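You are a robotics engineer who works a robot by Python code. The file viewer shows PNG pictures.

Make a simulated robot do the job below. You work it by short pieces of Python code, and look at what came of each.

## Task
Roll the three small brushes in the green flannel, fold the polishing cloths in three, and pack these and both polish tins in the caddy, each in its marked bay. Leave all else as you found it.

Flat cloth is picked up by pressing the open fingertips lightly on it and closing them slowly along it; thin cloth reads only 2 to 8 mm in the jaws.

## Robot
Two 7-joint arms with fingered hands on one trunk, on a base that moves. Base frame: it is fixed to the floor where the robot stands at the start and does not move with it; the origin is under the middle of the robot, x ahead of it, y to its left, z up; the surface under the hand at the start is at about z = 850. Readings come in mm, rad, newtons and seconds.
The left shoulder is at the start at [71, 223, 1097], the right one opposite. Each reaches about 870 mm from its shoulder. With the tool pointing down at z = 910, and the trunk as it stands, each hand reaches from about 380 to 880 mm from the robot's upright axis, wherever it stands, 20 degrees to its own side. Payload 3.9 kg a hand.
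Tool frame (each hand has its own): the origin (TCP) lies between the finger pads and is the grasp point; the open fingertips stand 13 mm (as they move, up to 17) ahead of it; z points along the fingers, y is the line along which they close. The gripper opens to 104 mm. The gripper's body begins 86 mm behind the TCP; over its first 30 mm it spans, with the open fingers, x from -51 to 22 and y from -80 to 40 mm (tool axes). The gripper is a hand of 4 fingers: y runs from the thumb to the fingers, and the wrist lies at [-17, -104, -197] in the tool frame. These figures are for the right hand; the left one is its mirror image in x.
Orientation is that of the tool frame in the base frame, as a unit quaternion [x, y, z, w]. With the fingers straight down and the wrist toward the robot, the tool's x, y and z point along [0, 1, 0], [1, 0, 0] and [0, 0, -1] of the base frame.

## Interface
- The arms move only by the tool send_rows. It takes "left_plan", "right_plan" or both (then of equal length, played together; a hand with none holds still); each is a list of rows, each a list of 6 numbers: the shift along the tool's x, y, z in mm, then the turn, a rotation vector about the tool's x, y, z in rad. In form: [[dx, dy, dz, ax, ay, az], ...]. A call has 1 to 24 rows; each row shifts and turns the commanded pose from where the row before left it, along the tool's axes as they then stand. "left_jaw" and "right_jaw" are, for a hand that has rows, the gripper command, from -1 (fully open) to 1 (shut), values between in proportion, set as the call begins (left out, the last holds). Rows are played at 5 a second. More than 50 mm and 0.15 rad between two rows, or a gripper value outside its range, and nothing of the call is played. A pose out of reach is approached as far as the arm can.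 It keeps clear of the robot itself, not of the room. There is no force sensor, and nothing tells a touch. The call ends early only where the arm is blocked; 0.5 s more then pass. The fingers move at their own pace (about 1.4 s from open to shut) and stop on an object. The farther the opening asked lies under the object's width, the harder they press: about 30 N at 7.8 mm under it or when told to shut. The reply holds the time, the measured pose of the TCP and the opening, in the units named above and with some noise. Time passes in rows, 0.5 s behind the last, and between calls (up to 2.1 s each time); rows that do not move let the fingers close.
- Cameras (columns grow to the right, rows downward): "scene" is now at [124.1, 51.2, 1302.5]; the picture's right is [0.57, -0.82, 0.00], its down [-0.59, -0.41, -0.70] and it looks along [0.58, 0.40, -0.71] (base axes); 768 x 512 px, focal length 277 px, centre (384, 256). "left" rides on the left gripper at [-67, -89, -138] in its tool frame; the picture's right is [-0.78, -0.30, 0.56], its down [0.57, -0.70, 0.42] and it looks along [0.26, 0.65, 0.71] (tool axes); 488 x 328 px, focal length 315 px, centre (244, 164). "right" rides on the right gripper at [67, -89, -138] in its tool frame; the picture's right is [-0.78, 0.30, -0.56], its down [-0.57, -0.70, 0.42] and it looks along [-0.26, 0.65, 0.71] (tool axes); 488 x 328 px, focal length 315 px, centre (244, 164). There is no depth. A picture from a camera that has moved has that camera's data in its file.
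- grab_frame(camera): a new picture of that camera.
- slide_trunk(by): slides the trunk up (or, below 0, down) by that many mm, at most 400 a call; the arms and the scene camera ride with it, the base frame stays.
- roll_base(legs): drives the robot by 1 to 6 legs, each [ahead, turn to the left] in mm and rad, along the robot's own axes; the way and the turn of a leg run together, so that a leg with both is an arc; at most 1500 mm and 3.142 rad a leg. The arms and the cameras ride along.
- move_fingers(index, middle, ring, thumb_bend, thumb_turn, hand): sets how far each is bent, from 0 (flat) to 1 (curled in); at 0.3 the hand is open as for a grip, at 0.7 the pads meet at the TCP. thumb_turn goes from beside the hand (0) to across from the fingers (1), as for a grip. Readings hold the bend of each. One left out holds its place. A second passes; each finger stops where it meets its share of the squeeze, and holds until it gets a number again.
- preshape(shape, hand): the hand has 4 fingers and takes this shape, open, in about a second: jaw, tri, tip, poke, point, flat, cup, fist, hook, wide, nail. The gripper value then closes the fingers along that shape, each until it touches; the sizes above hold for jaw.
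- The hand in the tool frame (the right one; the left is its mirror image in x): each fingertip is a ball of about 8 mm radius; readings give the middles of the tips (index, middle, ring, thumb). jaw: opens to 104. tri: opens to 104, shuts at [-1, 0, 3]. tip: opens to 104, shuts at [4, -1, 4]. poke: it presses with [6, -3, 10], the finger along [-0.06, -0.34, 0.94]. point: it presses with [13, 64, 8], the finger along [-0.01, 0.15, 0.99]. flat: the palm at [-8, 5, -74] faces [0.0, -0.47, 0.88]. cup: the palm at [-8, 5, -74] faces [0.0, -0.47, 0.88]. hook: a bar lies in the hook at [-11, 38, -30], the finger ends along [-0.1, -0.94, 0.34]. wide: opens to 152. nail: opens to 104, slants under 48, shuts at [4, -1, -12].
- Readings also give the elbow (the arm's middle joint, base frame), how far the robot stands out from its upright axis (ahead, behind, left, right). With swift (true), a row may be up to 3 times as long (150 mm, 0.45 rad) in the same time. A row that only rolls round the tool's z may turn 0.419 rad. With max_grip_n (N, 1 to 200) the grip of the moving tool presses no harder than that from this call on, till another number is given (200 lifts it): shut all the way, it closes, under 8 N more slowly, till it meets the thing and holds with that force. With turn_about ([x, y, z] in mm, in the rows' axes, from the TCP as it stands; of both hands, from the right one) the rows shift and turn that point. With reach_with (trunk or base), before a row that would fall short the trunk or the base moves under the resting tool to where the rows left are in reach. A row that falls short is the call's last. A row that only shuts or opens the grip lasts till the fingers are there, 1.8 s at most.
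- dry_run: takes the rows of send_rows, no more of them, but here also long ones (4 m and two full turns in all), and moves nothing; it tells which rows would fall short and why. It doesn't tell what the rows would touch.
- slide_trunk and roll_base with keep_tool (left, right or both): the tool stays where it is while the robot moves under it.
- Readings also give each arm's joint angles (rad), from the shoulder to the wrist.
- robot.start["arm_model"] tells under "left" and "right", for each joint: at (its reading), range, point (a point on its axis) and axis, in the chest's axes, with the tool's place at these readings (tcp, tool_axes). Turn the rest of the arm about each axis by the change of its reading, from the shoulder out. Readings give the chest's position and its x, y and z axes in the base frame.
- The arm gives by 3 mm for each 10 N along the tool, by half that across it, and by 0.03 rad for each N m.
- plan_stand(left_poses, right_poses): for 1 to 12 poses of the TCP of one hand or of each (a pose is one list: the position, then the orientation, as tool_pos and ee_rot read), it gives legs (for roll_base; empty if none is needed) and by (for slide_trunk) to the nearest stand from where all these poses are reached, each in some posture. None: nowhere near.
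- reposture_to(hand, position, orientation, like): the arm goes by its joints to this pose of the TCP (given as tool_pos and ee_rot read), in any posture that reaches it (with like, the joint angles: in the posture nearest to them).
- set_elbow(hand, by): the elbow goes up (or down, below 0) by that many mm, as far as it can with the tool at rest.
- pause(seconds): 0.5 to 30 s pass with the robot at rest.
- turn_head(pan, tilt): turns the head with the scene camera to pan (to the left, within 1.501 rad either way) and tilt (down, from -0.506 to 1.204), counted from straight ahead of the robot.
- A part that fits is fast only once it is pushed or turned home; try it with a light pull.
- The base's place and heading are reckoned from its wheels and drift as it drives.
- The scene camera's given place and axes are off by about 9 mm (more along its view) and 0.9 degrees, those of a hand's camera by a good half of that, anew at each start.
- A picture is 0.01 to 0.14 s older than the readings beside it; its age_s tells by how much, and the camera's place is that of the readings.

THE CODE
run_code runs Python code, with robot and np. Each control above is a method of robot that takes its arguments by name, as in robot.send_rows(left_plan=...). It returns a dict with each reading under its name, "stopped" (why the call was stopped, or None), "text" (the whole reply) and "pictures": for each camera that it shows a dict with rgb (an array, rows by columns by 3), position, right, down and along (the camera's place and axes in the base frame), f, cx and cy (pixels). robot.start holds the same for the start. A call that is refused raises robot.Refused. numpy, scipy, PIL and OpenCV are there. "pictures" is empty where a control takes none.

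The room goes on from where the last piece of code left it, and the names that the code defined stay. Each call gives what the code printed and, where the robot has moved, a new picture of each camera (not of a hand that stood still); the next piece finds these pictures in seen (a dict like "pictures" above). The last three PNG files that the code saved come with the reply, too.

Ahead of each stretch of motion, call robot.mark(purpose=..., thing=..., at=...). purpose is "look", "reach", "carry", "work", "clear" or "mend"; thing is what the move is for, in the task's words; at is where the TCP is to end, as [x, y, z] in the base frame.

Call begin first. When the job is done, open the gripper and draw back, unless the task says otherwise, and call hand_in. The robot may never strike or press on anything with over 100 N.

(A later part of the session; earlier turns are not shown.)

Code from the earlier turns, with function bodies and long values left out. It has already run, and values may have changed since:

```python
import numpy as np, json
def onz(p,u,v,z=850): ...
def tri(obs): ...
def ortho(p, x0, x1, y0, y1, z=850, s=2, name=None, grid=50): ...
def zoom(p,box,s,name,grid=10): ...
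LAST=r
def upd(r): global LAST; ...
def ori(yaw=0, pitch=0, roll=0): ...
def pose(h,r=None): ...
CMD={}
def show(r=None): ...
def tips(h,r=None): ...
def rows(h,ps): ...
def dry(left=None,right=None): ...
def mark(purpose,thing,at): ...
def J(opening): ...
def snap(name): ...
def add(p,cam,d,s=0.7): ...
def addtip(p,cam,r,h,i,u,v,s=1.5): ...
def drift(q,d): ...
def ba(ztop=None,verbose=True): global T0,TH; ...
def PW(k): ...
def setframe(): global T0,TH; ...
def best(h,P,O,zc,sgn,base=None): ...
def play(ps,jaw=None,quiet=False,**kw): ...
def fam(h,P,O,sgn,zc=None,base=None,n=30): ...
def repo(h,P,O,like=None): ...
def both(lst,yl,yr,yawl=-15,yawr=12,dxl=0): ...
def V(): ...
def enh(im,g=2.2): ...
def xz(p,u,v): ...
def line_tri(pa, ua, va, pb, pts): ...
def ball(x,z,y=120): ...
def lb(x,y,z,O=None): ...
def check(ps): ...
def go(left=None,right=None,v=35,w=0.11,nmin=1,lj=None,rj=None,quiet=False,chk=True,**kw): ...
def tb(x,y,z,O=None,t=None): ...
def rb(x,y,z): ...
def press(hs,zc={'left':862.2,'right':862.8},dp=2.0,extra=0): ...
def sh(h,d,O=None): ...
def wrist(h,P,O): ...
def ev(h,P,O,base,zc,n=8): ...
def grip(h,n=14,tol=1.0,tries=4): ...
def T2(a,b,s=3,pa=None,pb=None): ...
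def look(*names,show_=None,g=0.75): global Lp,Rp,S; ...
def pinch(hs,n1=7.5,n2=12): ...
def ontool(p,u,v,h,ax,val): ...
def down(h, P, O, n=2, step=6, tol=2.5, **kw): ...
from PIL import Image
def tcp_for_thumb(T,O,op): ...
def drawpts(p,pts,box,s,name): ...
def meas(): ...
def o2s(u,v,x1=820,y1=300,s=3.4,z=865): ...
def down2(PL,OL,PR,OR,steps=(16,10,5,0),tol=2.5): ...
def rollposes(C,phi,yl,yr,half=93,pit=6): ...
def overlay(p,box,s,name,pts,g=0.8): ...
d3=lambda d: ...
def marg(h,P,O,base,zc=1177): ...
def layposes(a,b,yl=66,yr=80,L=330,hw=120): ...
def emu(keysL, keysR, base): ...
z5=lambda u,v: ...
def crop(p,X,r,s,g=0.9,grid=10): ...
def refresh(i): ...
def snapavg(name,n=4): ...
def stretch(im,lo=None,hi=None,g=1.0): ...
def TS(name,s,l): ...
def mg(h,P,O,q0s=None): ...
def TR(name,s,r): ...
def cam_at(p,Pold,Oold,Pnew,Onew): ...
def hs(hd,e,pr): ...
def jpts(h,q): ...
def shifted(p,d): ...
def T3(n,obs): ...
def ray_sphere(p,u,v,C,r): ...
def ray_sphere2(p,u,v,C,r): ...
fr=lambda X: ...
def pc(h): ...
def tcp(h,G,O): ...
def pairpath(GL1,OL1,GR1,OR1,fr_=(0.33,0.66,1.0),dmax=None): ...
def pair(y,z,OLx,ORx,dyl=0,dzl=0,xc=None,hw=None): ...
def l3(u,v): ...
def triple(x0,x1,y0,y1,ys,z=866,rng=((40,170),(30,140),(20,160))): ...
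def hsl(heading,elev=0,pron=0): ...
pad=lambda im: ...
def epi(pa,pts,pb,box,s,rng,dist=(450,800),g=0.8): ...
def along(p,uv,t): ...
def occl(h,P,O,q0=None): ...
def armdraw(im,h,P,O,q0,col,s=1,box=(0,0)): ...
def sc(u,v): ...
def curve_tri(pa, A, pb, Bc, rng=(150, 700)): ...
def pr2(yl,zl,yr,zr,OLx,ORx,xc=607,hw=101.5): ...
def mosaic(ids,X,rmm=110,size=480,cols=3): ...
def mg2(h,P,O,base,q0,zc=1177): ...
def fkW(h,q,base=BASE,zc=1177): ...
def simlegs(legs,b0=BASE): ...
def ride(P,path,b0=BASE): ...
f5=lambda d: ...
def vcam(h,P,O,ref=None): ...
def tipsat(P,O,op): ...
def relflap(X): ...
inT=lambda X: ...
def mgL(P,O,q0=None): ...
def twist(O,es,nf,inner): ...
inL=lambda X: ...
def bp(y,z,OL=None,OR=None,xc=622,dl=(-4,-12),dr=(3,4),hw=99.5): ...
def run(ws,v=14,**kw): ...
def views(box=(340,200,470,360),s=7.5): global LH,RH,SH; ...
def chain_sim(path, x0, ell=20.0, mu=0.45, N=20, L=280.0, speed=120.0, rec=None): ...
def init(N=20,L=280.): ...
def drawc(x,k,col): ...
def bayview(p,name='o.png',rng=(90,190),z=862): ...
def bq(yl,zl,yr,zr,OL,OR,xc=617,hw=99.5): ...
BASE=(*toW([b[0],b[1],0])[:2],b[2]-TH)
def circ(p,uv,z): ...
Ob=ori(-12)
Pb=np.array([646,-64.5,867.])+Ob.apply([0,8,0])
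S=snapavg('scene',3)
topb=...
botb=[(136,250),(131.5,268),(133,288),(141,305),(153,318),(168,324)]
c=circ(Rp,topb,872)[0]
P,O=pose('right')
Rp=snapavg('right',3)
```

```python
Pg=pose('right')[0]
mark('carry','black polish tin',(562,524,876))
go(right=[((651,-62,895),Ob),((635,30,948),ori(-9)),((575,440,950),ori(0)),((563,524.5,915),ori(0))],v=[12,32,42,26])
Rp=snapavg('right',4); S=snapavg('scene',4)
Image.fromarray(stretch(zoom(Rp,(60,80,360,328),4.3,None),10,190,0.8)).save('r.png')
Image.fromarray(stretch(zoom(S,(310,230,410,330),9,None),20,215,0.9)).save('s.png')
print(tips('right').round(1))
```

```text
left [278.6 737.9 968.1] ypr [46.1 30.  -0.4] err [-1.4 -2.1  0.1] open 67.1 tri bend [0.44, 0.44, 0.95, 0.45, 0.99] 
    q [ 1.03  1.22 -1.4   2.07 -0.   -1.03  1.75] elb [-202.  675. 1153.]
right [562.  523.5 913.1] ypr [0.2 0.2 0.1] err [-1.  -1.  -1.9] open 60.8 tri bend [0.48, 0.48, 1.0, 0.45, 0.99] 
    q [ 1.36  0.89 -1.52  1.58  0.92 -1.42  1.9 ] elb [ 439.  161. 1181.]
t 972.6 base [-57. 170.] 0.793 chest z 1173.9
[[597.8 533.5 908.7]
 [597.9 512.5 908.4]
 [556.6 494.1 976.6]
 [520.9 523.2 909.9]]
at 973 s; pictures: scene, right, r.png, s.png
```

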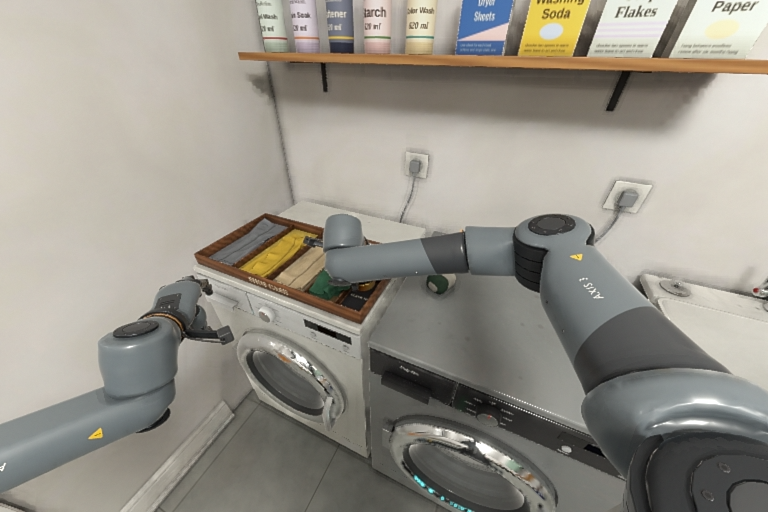

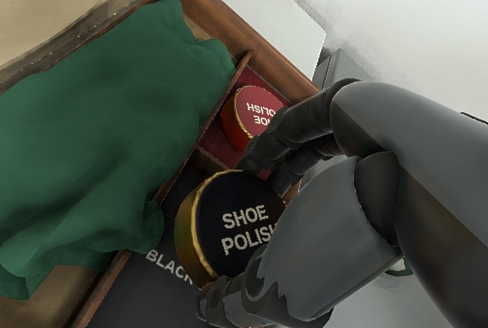

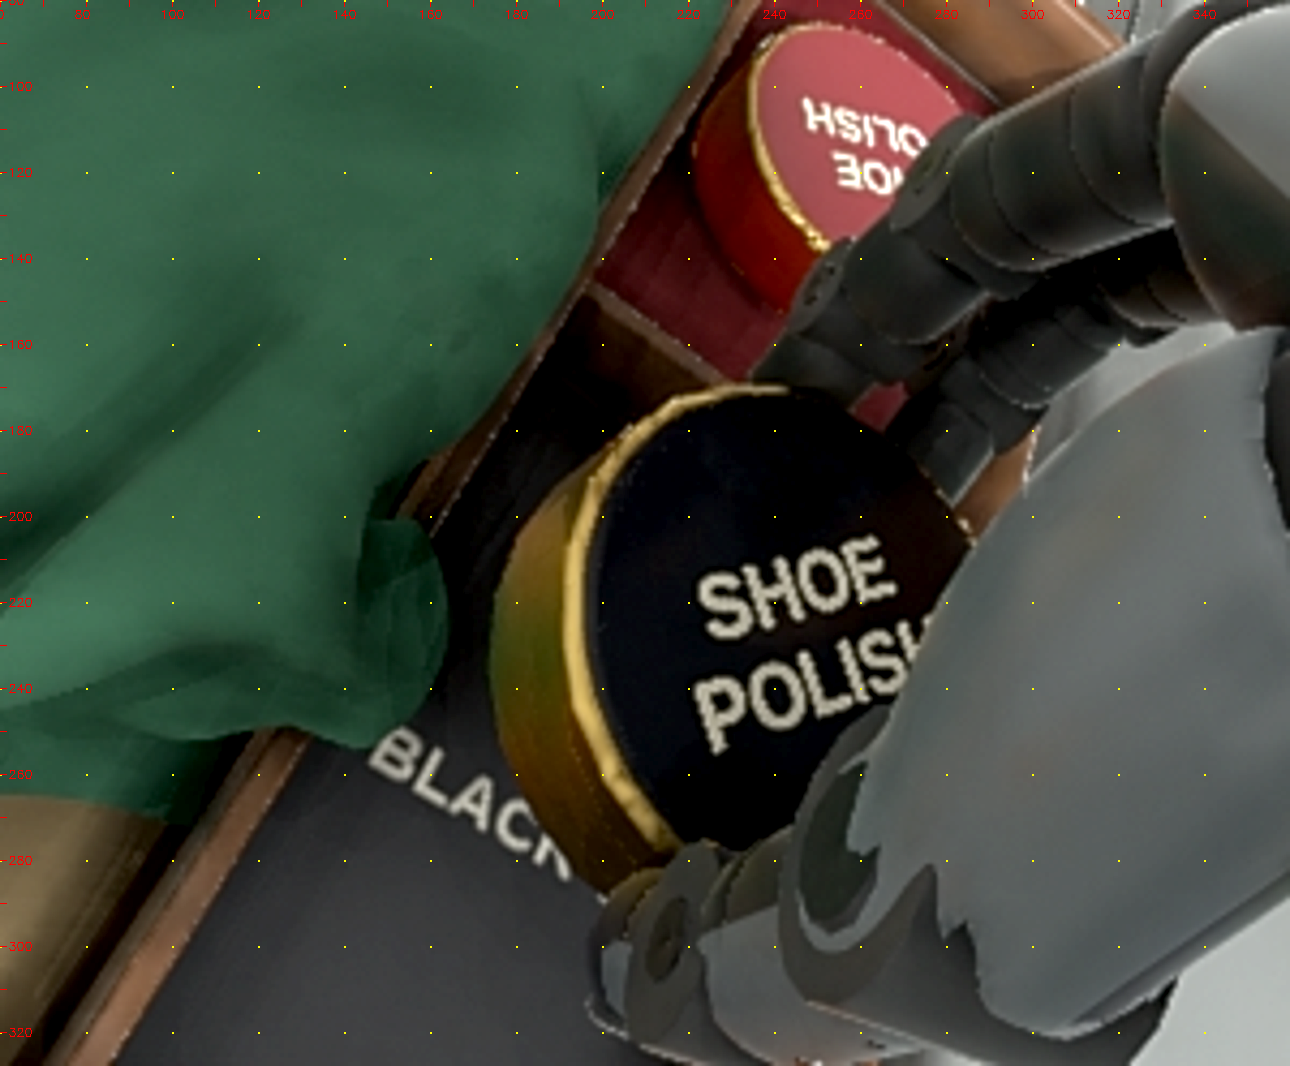

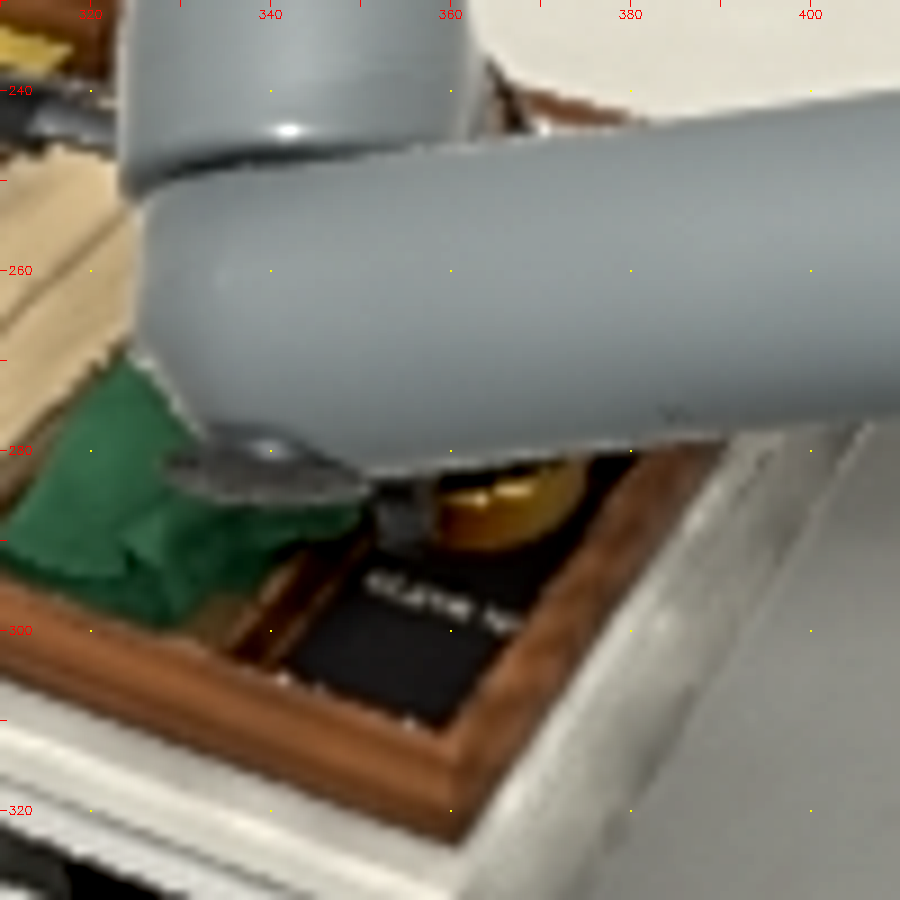

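```python
P=pose('right')[0]; zt=872+P[2]-Pg[2]
top3=[(234,168.8),(217,172),(203,183),(194,199),(190.8,220),(193,243),(200,262),(210,276),(285,202)]
print('tin',circ(Rp,top3,zt))
print('div',[onz(Rp,u,v,878).round(1) for u,v in [(235,81),(198,144),(162,203.5),(131,251),(85,327)]])
print('cross div',[onz(Rp,u,v,878).round(1) for u,v in [(197,149),(226,169.5),(199,145.5),(230,167.5)]])
for z in (880,884): print('lip',z,[onz(Rp,u,v,z).round(1) for u,v in [(157,201),(162,212),(164,226),(161,240),(153,250),(144,254),(131,250)]])
print('redtin',circ(Rp,[(250,85),(240,88),(234.5,97),(235,113),(241,128),(251,139),(263,88),(275,96),(283,106)],881))
```

```text
tin (array([561.8, 521.5]), np.float64(34.9), array([ 0.2,  0.3, -0. , -0.2, -0.5, -0.1,  0.3,  0.2, -0.2]))
div [array([707.1, 561.4, 878. ]), array([622.4, 561.8, 878. ]), array([567.7, 562.6, 878. ]), array([534.3, 564.1, 878. ]), array([495. , 564.5, 878. ])]
cross div [array([618.1, 560.6, 878. ]), array([618.2, 534.7, 878. ]), array([621.8, 560.6, 878. ]), array([622. , 532.5, 878. ])]
lip 880 [array([566.2, 566.2, 880. ]), array([561.9, 560.4, 880. ]), array([555.2, 555.3, 880. ]), array([547.1, 553. , 880. ]), array([539.9, 554.3, 880. ]), array([535.6, 557.5, 880. ]), array([534.1, 564.7, 880. ])]
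lip 884 [array([564.1, 566.7, 884. ]), array([560., 561., 884.]), array([553.3, 556.1, 884. ]), array([545.4, 553.8, 884. ]), array([538.4, 555.1, 884. ]), array([534.3, 558.3, 884. ]), array([532.8, 565.2, 884. ])]
redtin (array([690.4, 523. ]), np.float64(33.5), array([ 0.2, -0. , -0.6, -0.6,  0.7,  0.2,  0.6,  0.6, -1. ]))
at 973 s; pictures: none, as the robot has not moved
```

```python
go(right=[((565.5,526.3,906),ori(0)),((565.5,526.3,885),ori(0))],v=[9,8])
e=pose('right')[0]-CMD['right'][0]
if e[2]<2.5:
    go(right=[((565.5,526.3,876),ori(0))],v=4.5)
Rp=snapavg('right',4); S=snapavg('scene',4)
Image.fromarray(stretch(zoom(Rp,(60,80,360,328),4.3,None),10,190,0.8)).save('r.png')
Image.fromarray(stretch(zoom(S,(310,230,410,330),9,None),20,215,0.9)).save('s.png')
print(tips('right').round(1))
```

```text
left [278.6 738.  968.1] ypr [46.1 30.  -0.4] err [-1.4 -2.   0.1] open 67.1 tri bend [0.44, 0.44, 0.95, 0.45, 0.99] 
    q [ 1.03  1.22 -1.4   2.07 -0.   -1.03  1.75] elb [-202.  675. 1153.]
right [565.8 524.2 885.3] ypr [0.2 0.2 0.1] err [ 0.3 -2.1  0.3] open 60.8 tri bend [0.48, 0.48, 1.0, 0.45, 0.99] 
    q [ 1.32  0.86 -1.54  1.52  0.89 -1.38  1.91] elb [ 435.  167. 1165.]
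t 974.1 base [-57. 170.] 0.793 chest z 1173.9
left [278.5 738.  968.1] ypr [46.1 30.  -0.4] err [-1.5 -2.   0.1] open 67.1 tri bend [0.44, 0.44, 0.95, 0.45, 0.99] 
    q [ 1.03  1.22 -1.4   2.07 -0.   -1.03  1.75] elb [-202.  675. 1153.]
right [565.4 525.  876.7] ypr [0.2 0.2 0.1] err [-0.1 -1.3  0.7] open 60.8 tri bend [0.48, 0.48, 1.0, 0.45, 0.99] 
    q [ 1.31  0.84 -1.54  1.52  0.87 -1.37  1.92] elb [ 437.  167. 1162.]
t 974.8 base [-57. 170.] 0.793 chest z 1173.9
[[601.3 534.9 872.3]
 [601.4 513.9 872. ]
 [560.  495.5 940.2]
 [524.3 524.7 873.5]]
at 975 s; pictures: scene, right, r.png, s.png
```

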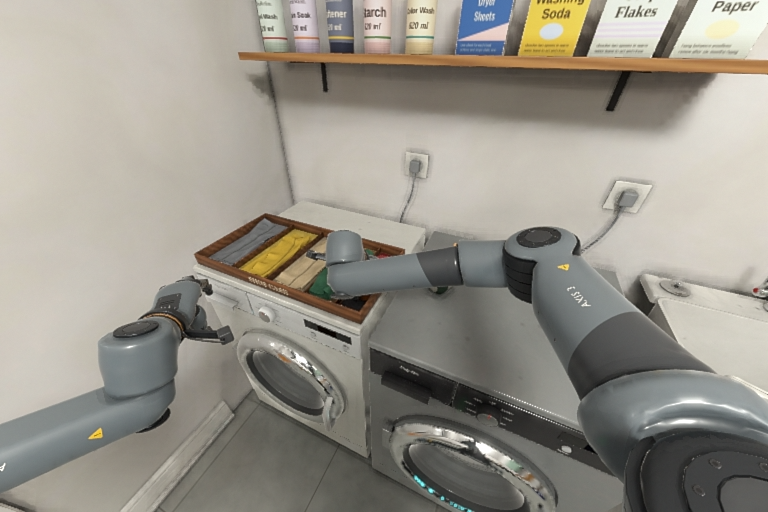

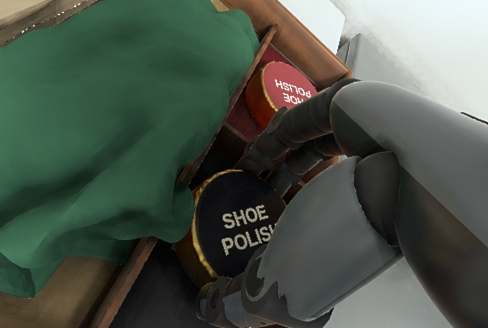

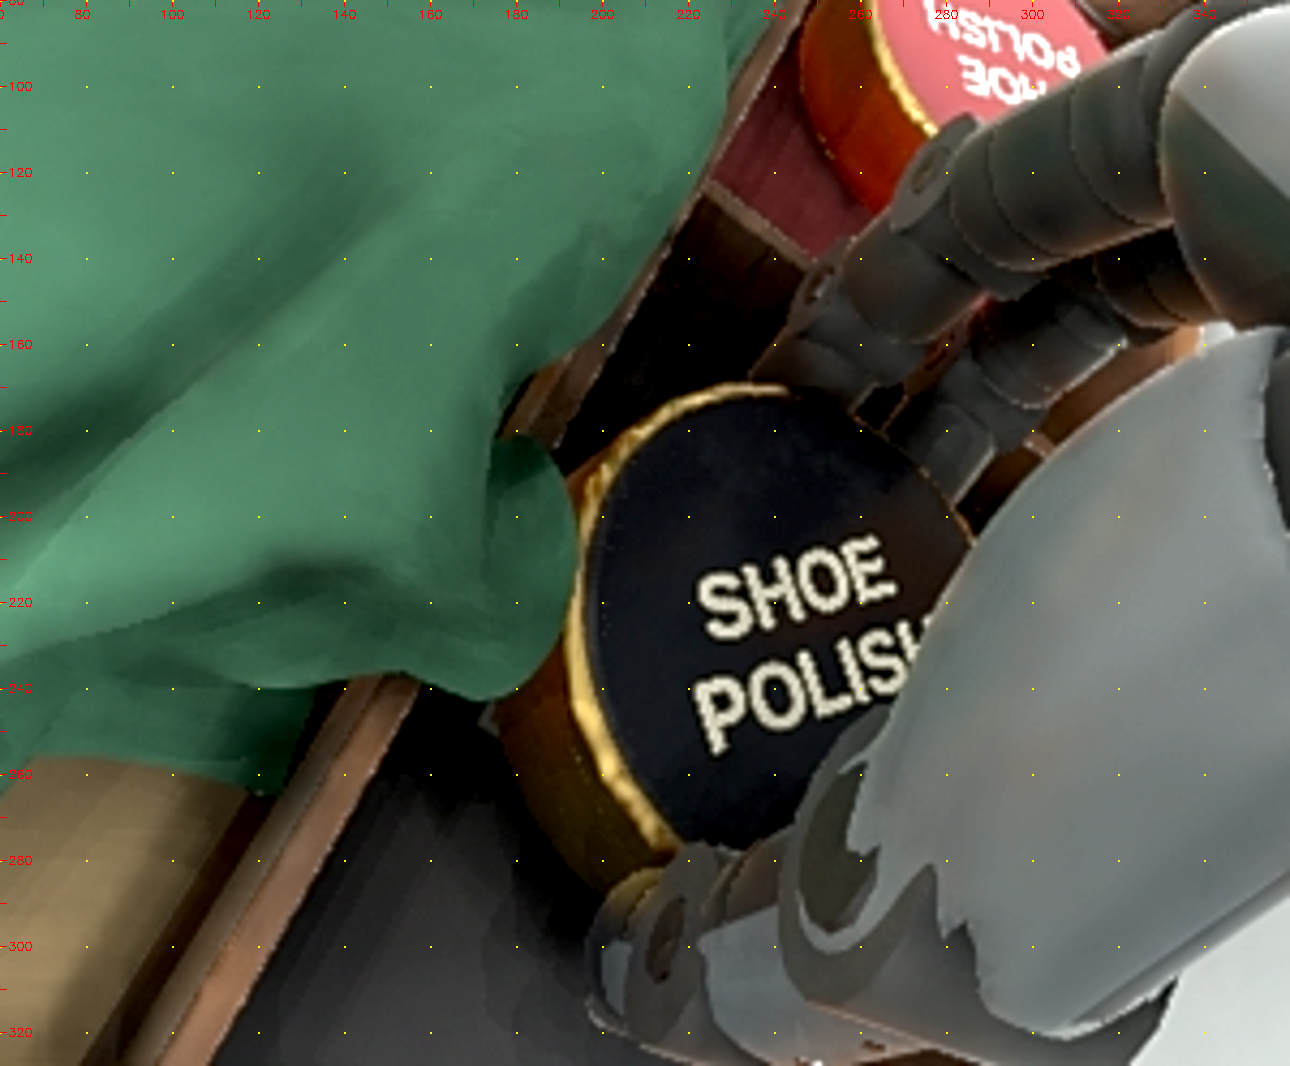

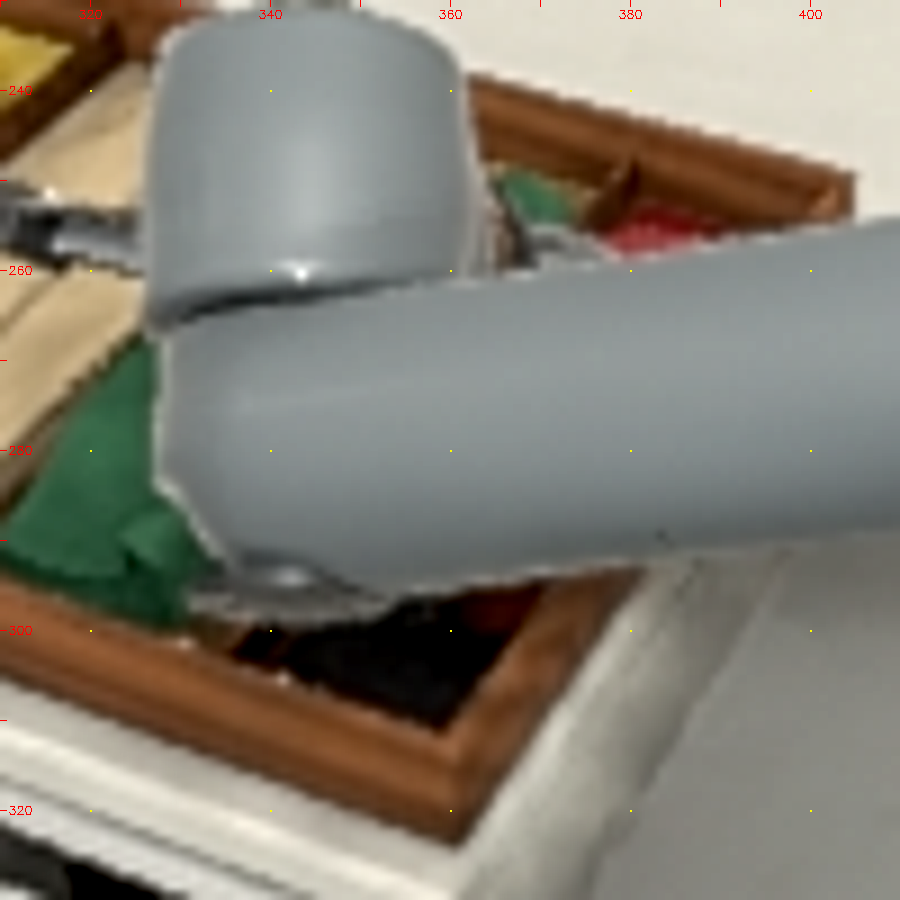

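```python
go(right=[((565.5,526.3,874.5),ori(0))],v=4.5,quiet=True)
mark('clear','black polish tin',(563,524,935))
upd(robot.move_fingers(hand='right',index=0.44,middle=0.44,thumb_bend=0.38)); T=tips('right'); print(T.round(1),LAST['right_bend'])
assert T[0,0]>604.5 and T[1,0]>604.5 and T[3,0]<521
go(right=[((564,526,895),ori(0)),((560,522,935),ori(0))],v=[14,25])
Rp=snapavg('right',4); S=snapavg('scene',4)
Image.fromarray(stretch(zoom(Rp,(0,60,320,328),4.0,None),10,190,0.8)).save('r.png')
```

```text
[[603.4 537.9 872.9]
 [603.7 515.6 872.5]
 [558.1 496.1 941.9]
 [513.7 524.4 872.9]] [0.44, 0.43, 1.0, 0.37, 1.0]
Traceback (most recent call last):
  File "code491", line 4, in <module>
    assert T[0,0]>604.5 and T[1,0]>604.5 and T[3,0]<521
           ^^^^^^^^^^^^^^^^^^^^^^^^^^^^^^^^^^^^^^^^^^^^
AssertionError
at 976 s; pictures: scene, right
```

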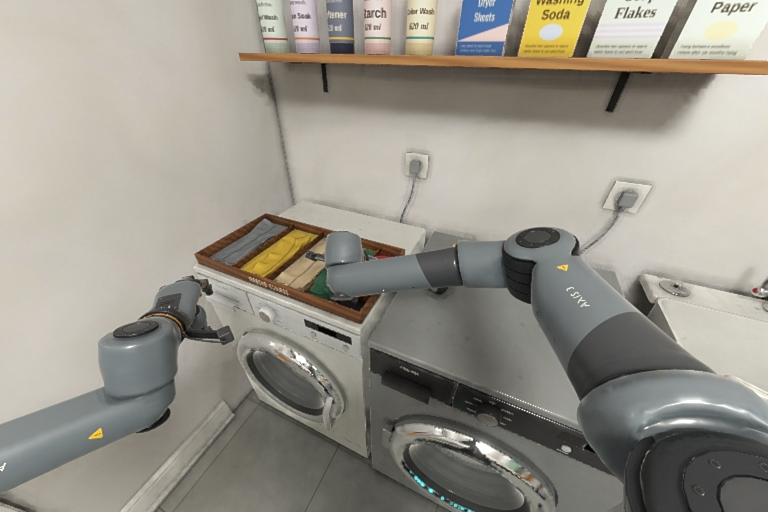

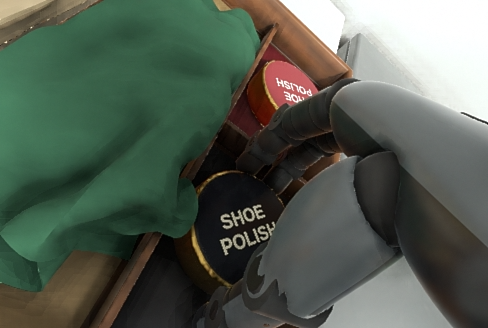

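```python
show(); Rp=snapavg('right',4)
Image.fromarray(stretch(zoom(Rp,(120,100,340,328),4.6,None),10,190,0.8)).save('r.png')
```

```text
left [276.9 739.1 967.3] ypr [46.1 30.2 -0.2] err [-3.1 -0.9 -0.7] open 67.1 tri bend [0.44, 0.44, 0.95, 0.45, 0.99] 
    q [ 1.03  1.22 -1.4   2.07 -0.   -1.03  1.75] elb [-202.  675. 1153.]
right [562.1 526.8 876.8] ypr [0.2 0.4 0.2] err [-3.4  0.5  2.3] open 76.3 fingers bend [0.44, 0.43, 1.0, 0.37, 1.0] 
    q [ 1.31  0.84 -1.54  1.52  0.87 -1.38  1.92] elb [ 435.  170. 1160.]
t 976.3 base [-57. 170.] 0.793 chest z 1173.4
at 976 s; pictures: r.png
```

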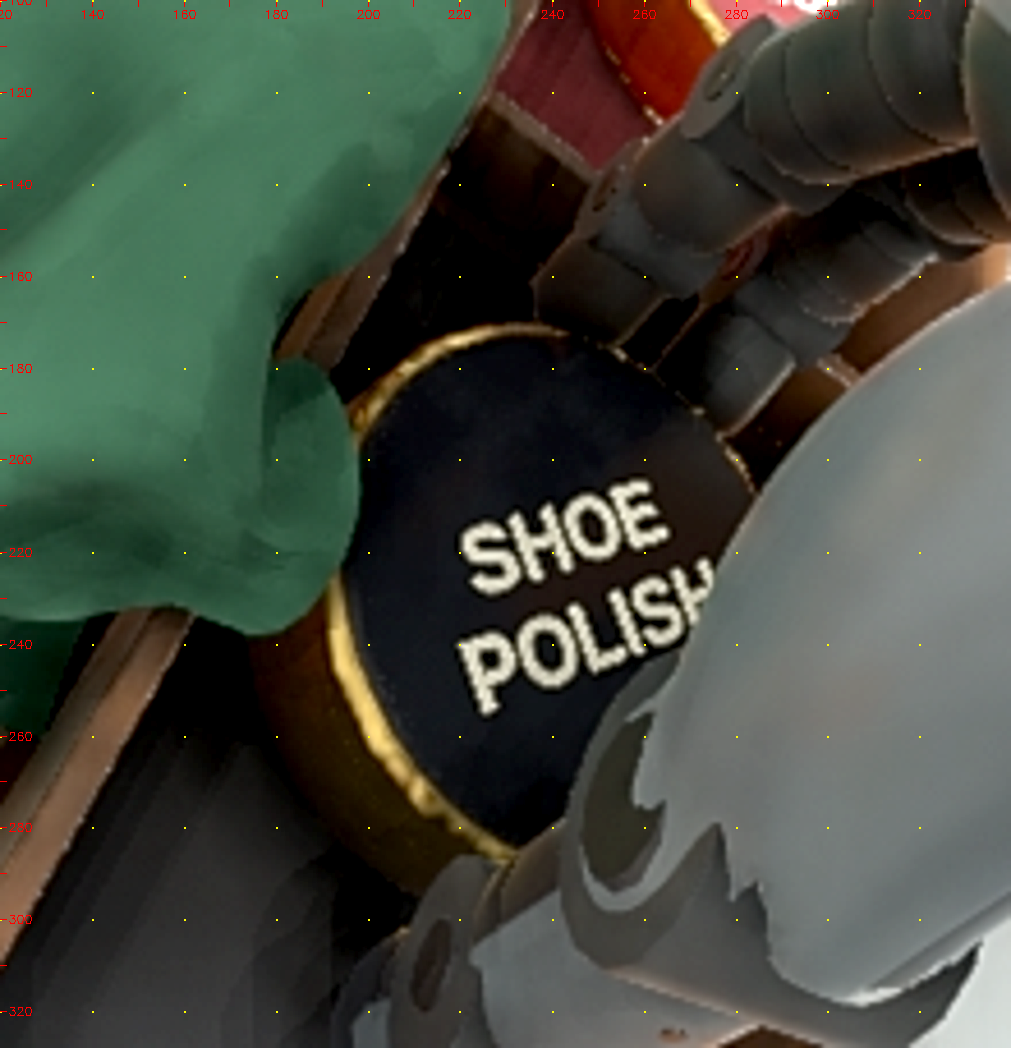

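```python
go(right=[((562.5,526.3,895),ori(0)),((559,522,935),ori(0))],v=[12,25])
Rp=snapavg('right',4); S=snapavg('scene',4)
Image.fromarray(stretch(zoom(Rp,(0,60,320,328),4.0,None),10,190,0.8)).save('r.png')
```

```text
left [278.4 737.6 968.5] ypr [46.  30.1 -0.3] err [-1.6 -2.4  0.5] open 67.1 tri bend [0.44, 0.44, 0.95, 0.45, 0.99] 
    q [ 1.03  1.22 -1.4   2.06 -0.02 -1.03  1.76] elb [-202.  672. 1154.]
right [559.3 521.  934.7] ypr [ 0.2 -0.1  0.1] err [ 0.3 -1.  -0.3] open 76.7 fingers bend [0.44, 0.44, 1.0, 0.38, 1.0] 
    q [ 1.36  0.92 -1.48  1.61  0.93 -1.46  1.88] elb [ 441.  155. 1189.]
t 977.8 base [-57. 170.] 0.793 chest z 1178.5
at 978 s; pictures: scene, right, r.png
```

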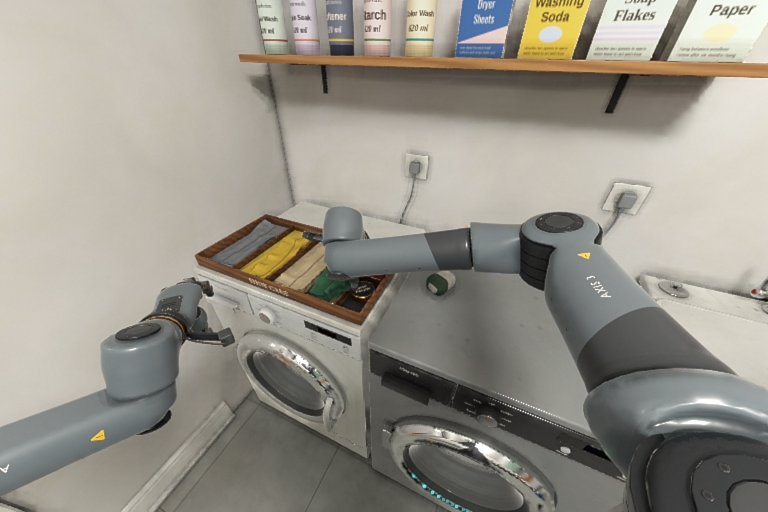

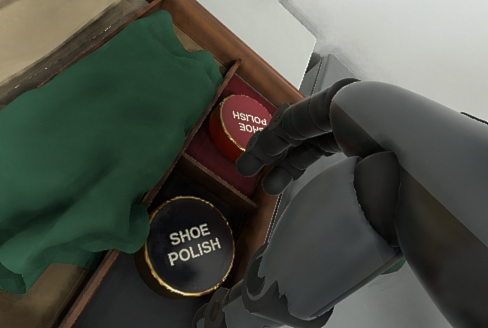

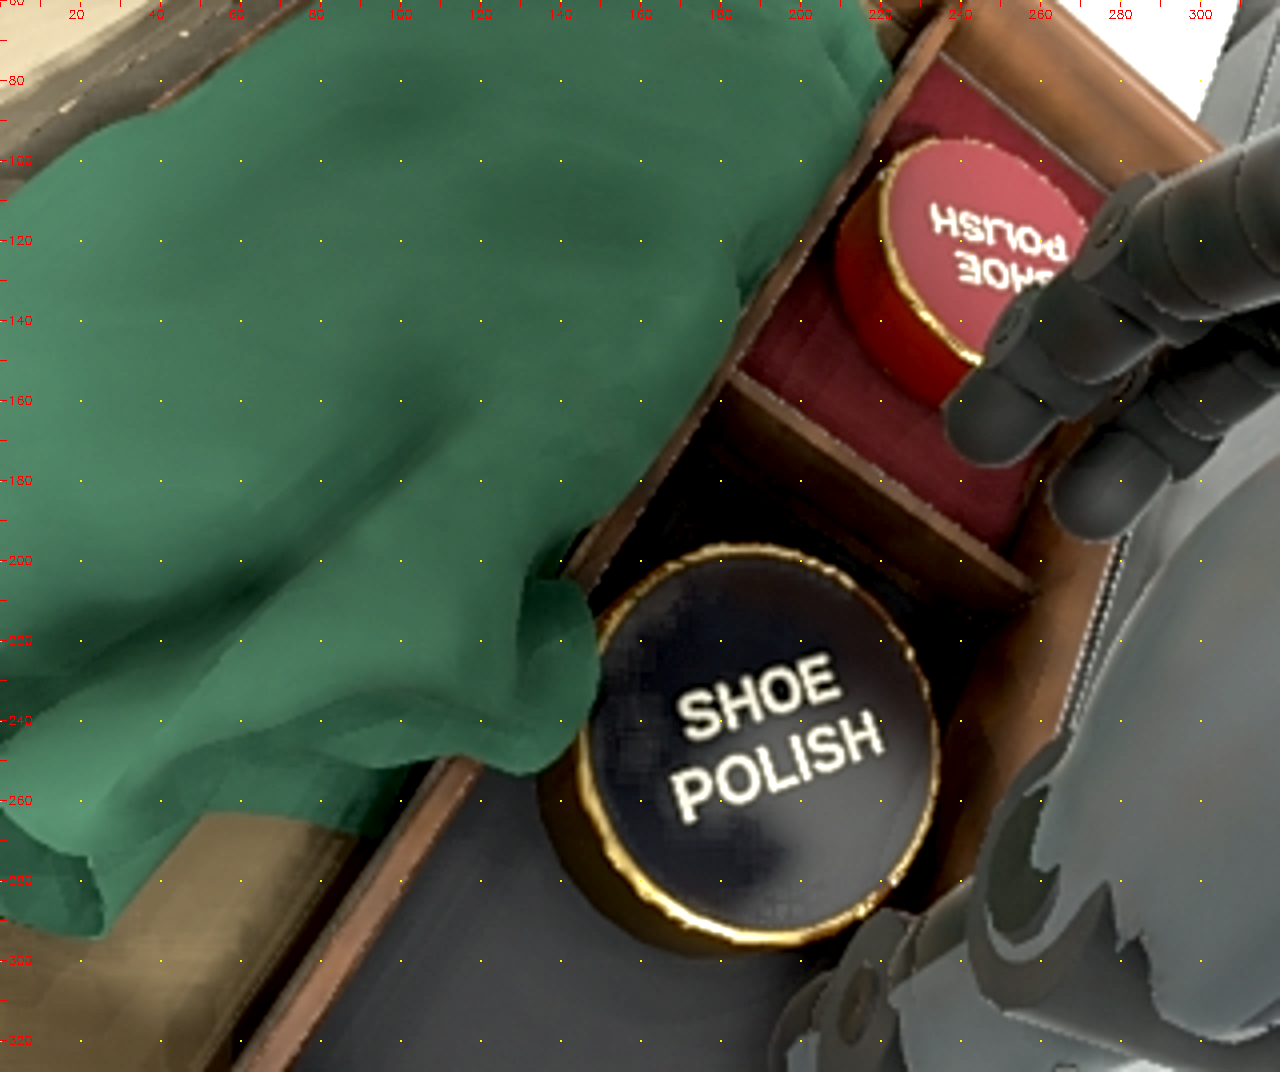

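```python
Pf,Of=(620,200,1010),ori(8,22)
print(mg2('right',Pf,Of,BASE,np.array(LAST['right_joint angles'])))
mark('clear','caddy',Pf)
go(right=[((570,455,985),ori(2,6)),(Pf,Of)],left=[CMD['left'],CMD['left']],v=40,rj=-1,lj=-1)
S=snapavg('scene',8)
Image.fromarray(stretch(zoom(S,(190,200,430,330),6,None,grid=0),20,215,0.9)).save('s.png')
Image.fromarray(stretch(ortho(S,440,800,460,1090,z=868,s=2.2,grid=50),20,215,0.9)).save('o.png')
```

```text
[(np.float64(0.1), [1.1, 2.1, -1.6, 2.4, 0.3, -1.0, 1.9], [329.0, -137.0, 1289.0])]
left [278.5 737.6 968.6] ypr [46.  30.1 -0.3] err [-1.5 -2.4  0.6] open 94.4 tri bend [0.31, 0.3, 0.95, 0.36, 0.98] 
    q [ 1.03  1.22 -1.4   2.06 -0.02 -1.03  1.76] elb [-202.  672. 1154.]
right [ 617.7  198.9 1010. ] ypr [ 8.  21.9 -0.1] err [-2.3 -1.1  0. ] open 103.1 tri bend [0.3, 0.3, 0.95, 0.3, 0.98] 
    q [ 1.16  2.12 -1.68  2.41  0.27 -0.98  1.93] elb [ 322. -138. 1291.]
t 980.3 base [-57. 170.] 0.793 chest z 1178.5
at 981 s; pictures: scene, right, left, s.png, o.png
```

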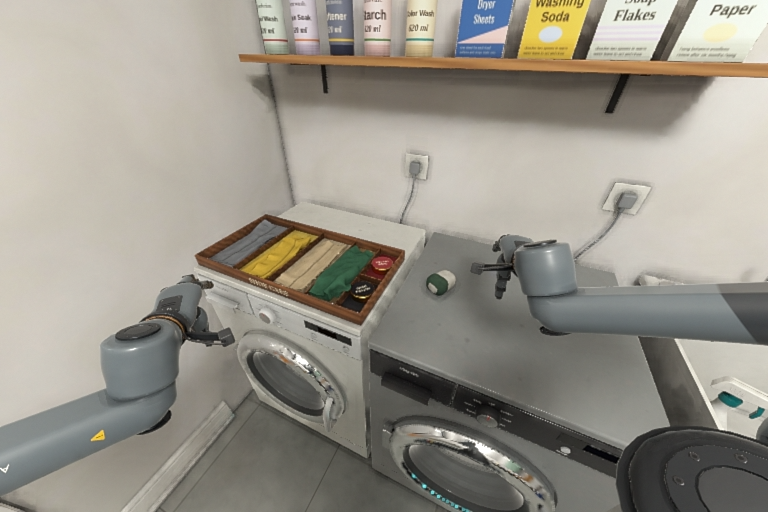

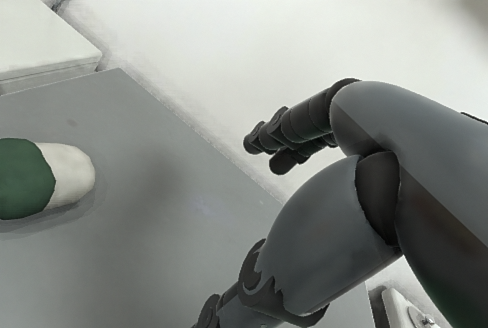

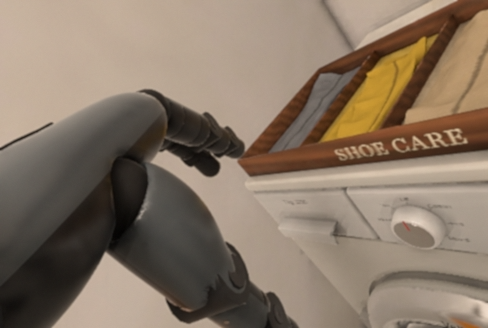

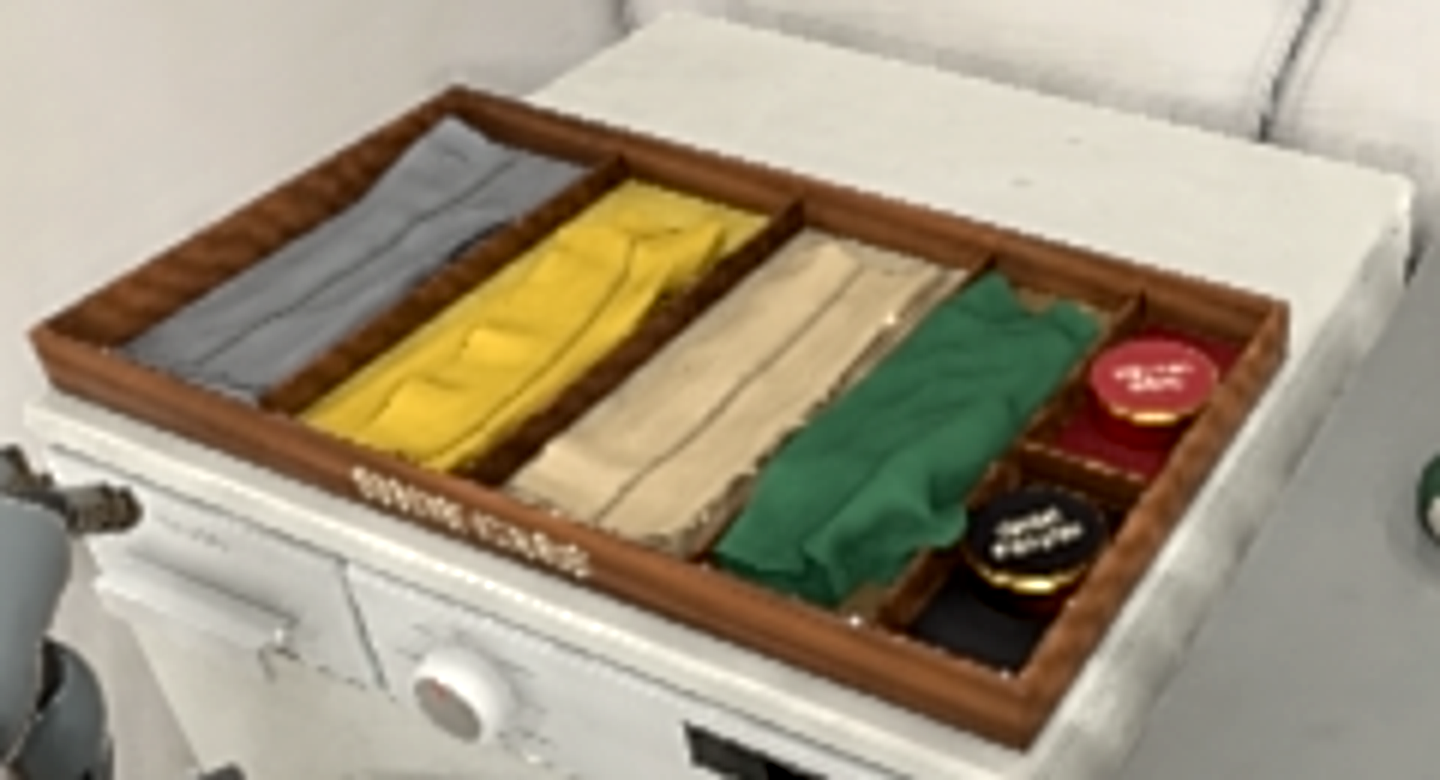

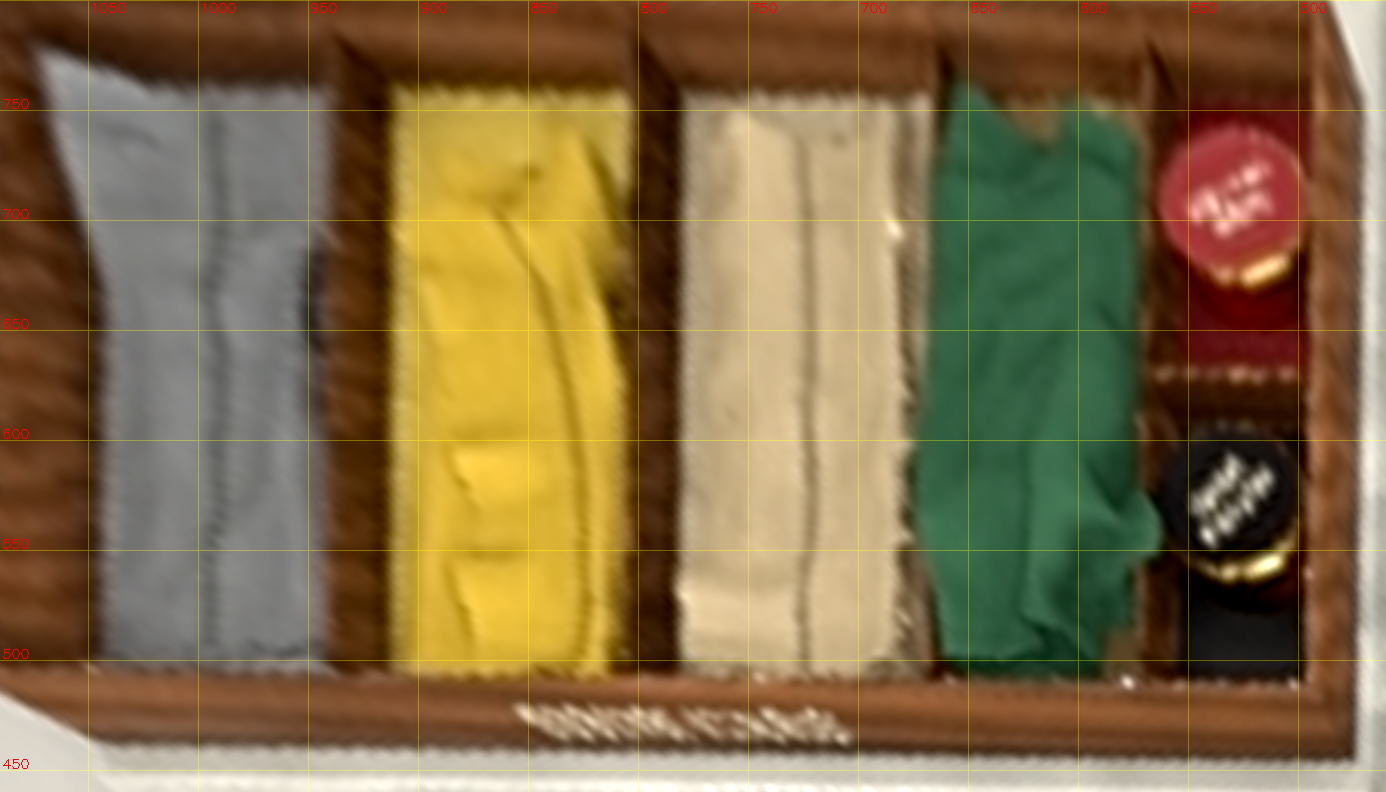

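```python
p0=robot.start['pictures']['scene']
a=np.array(Image.fromarray(p0['rgb']).resize((1344,896),Image.BICUBIC)); Image.fromarray(enh(a,0.9)).save('a.png')
b=np.array(Image.fromarray(S['rgb']).resize((1344,896),Image.BICUBIC)); Image.fromarray(enh(b,0.9)).save('b.png')
print('socks now',onz(S,440.5,283,873).round())
```

```text
socks now [684. 335. 873.]
at 981 s; pictures: a.png, b.png
```

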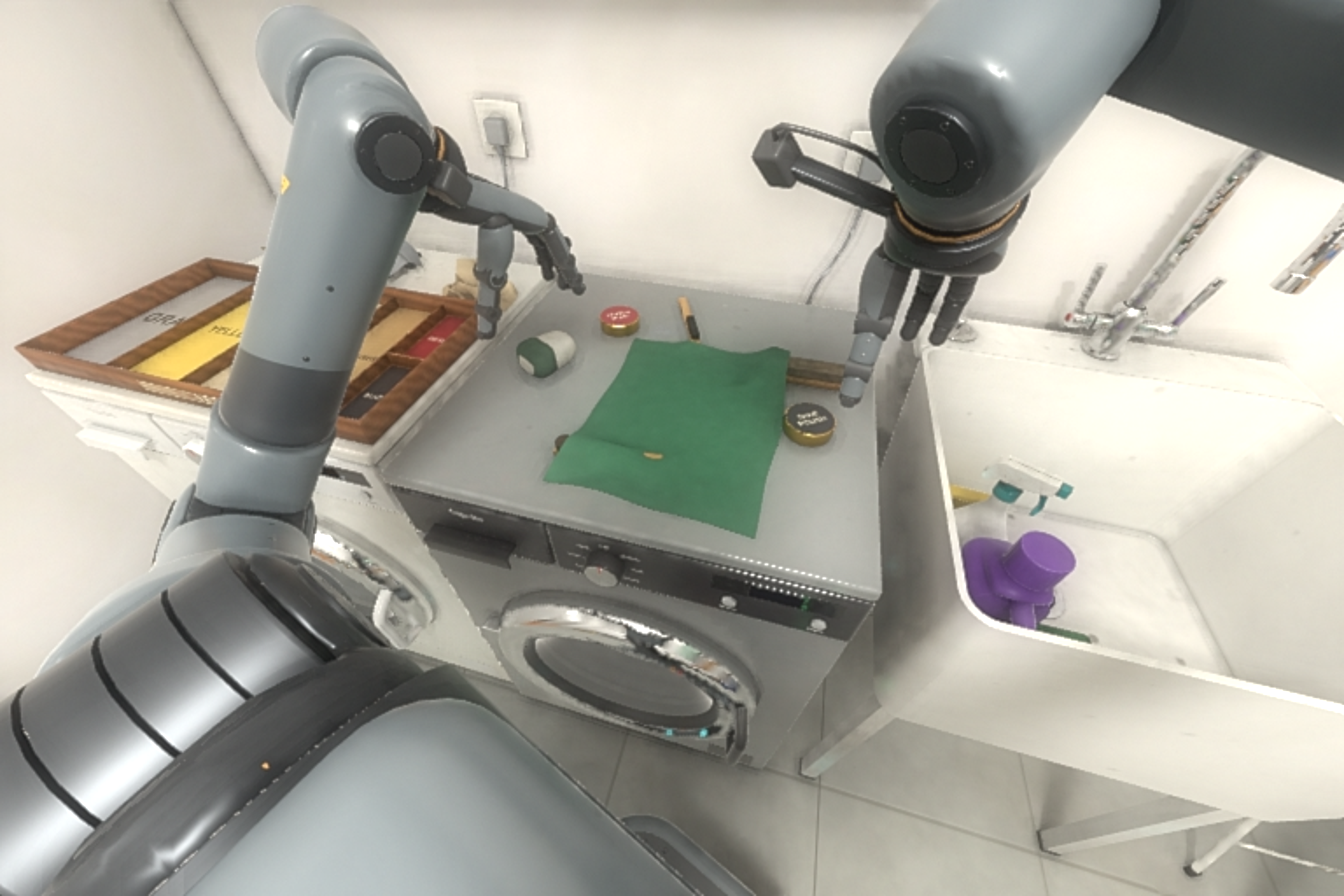

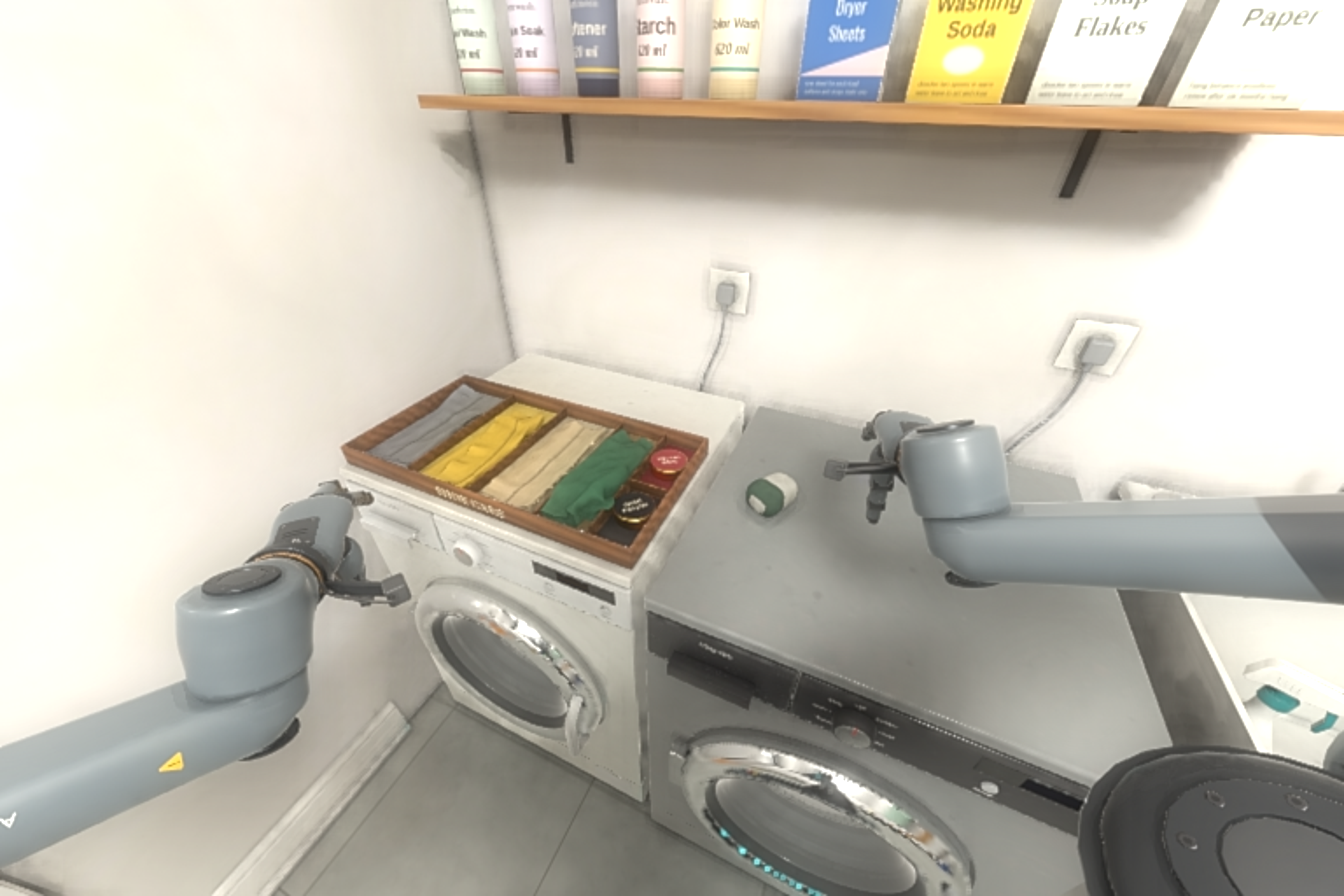

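Request:
hand_in()

```text
Handed in.
```

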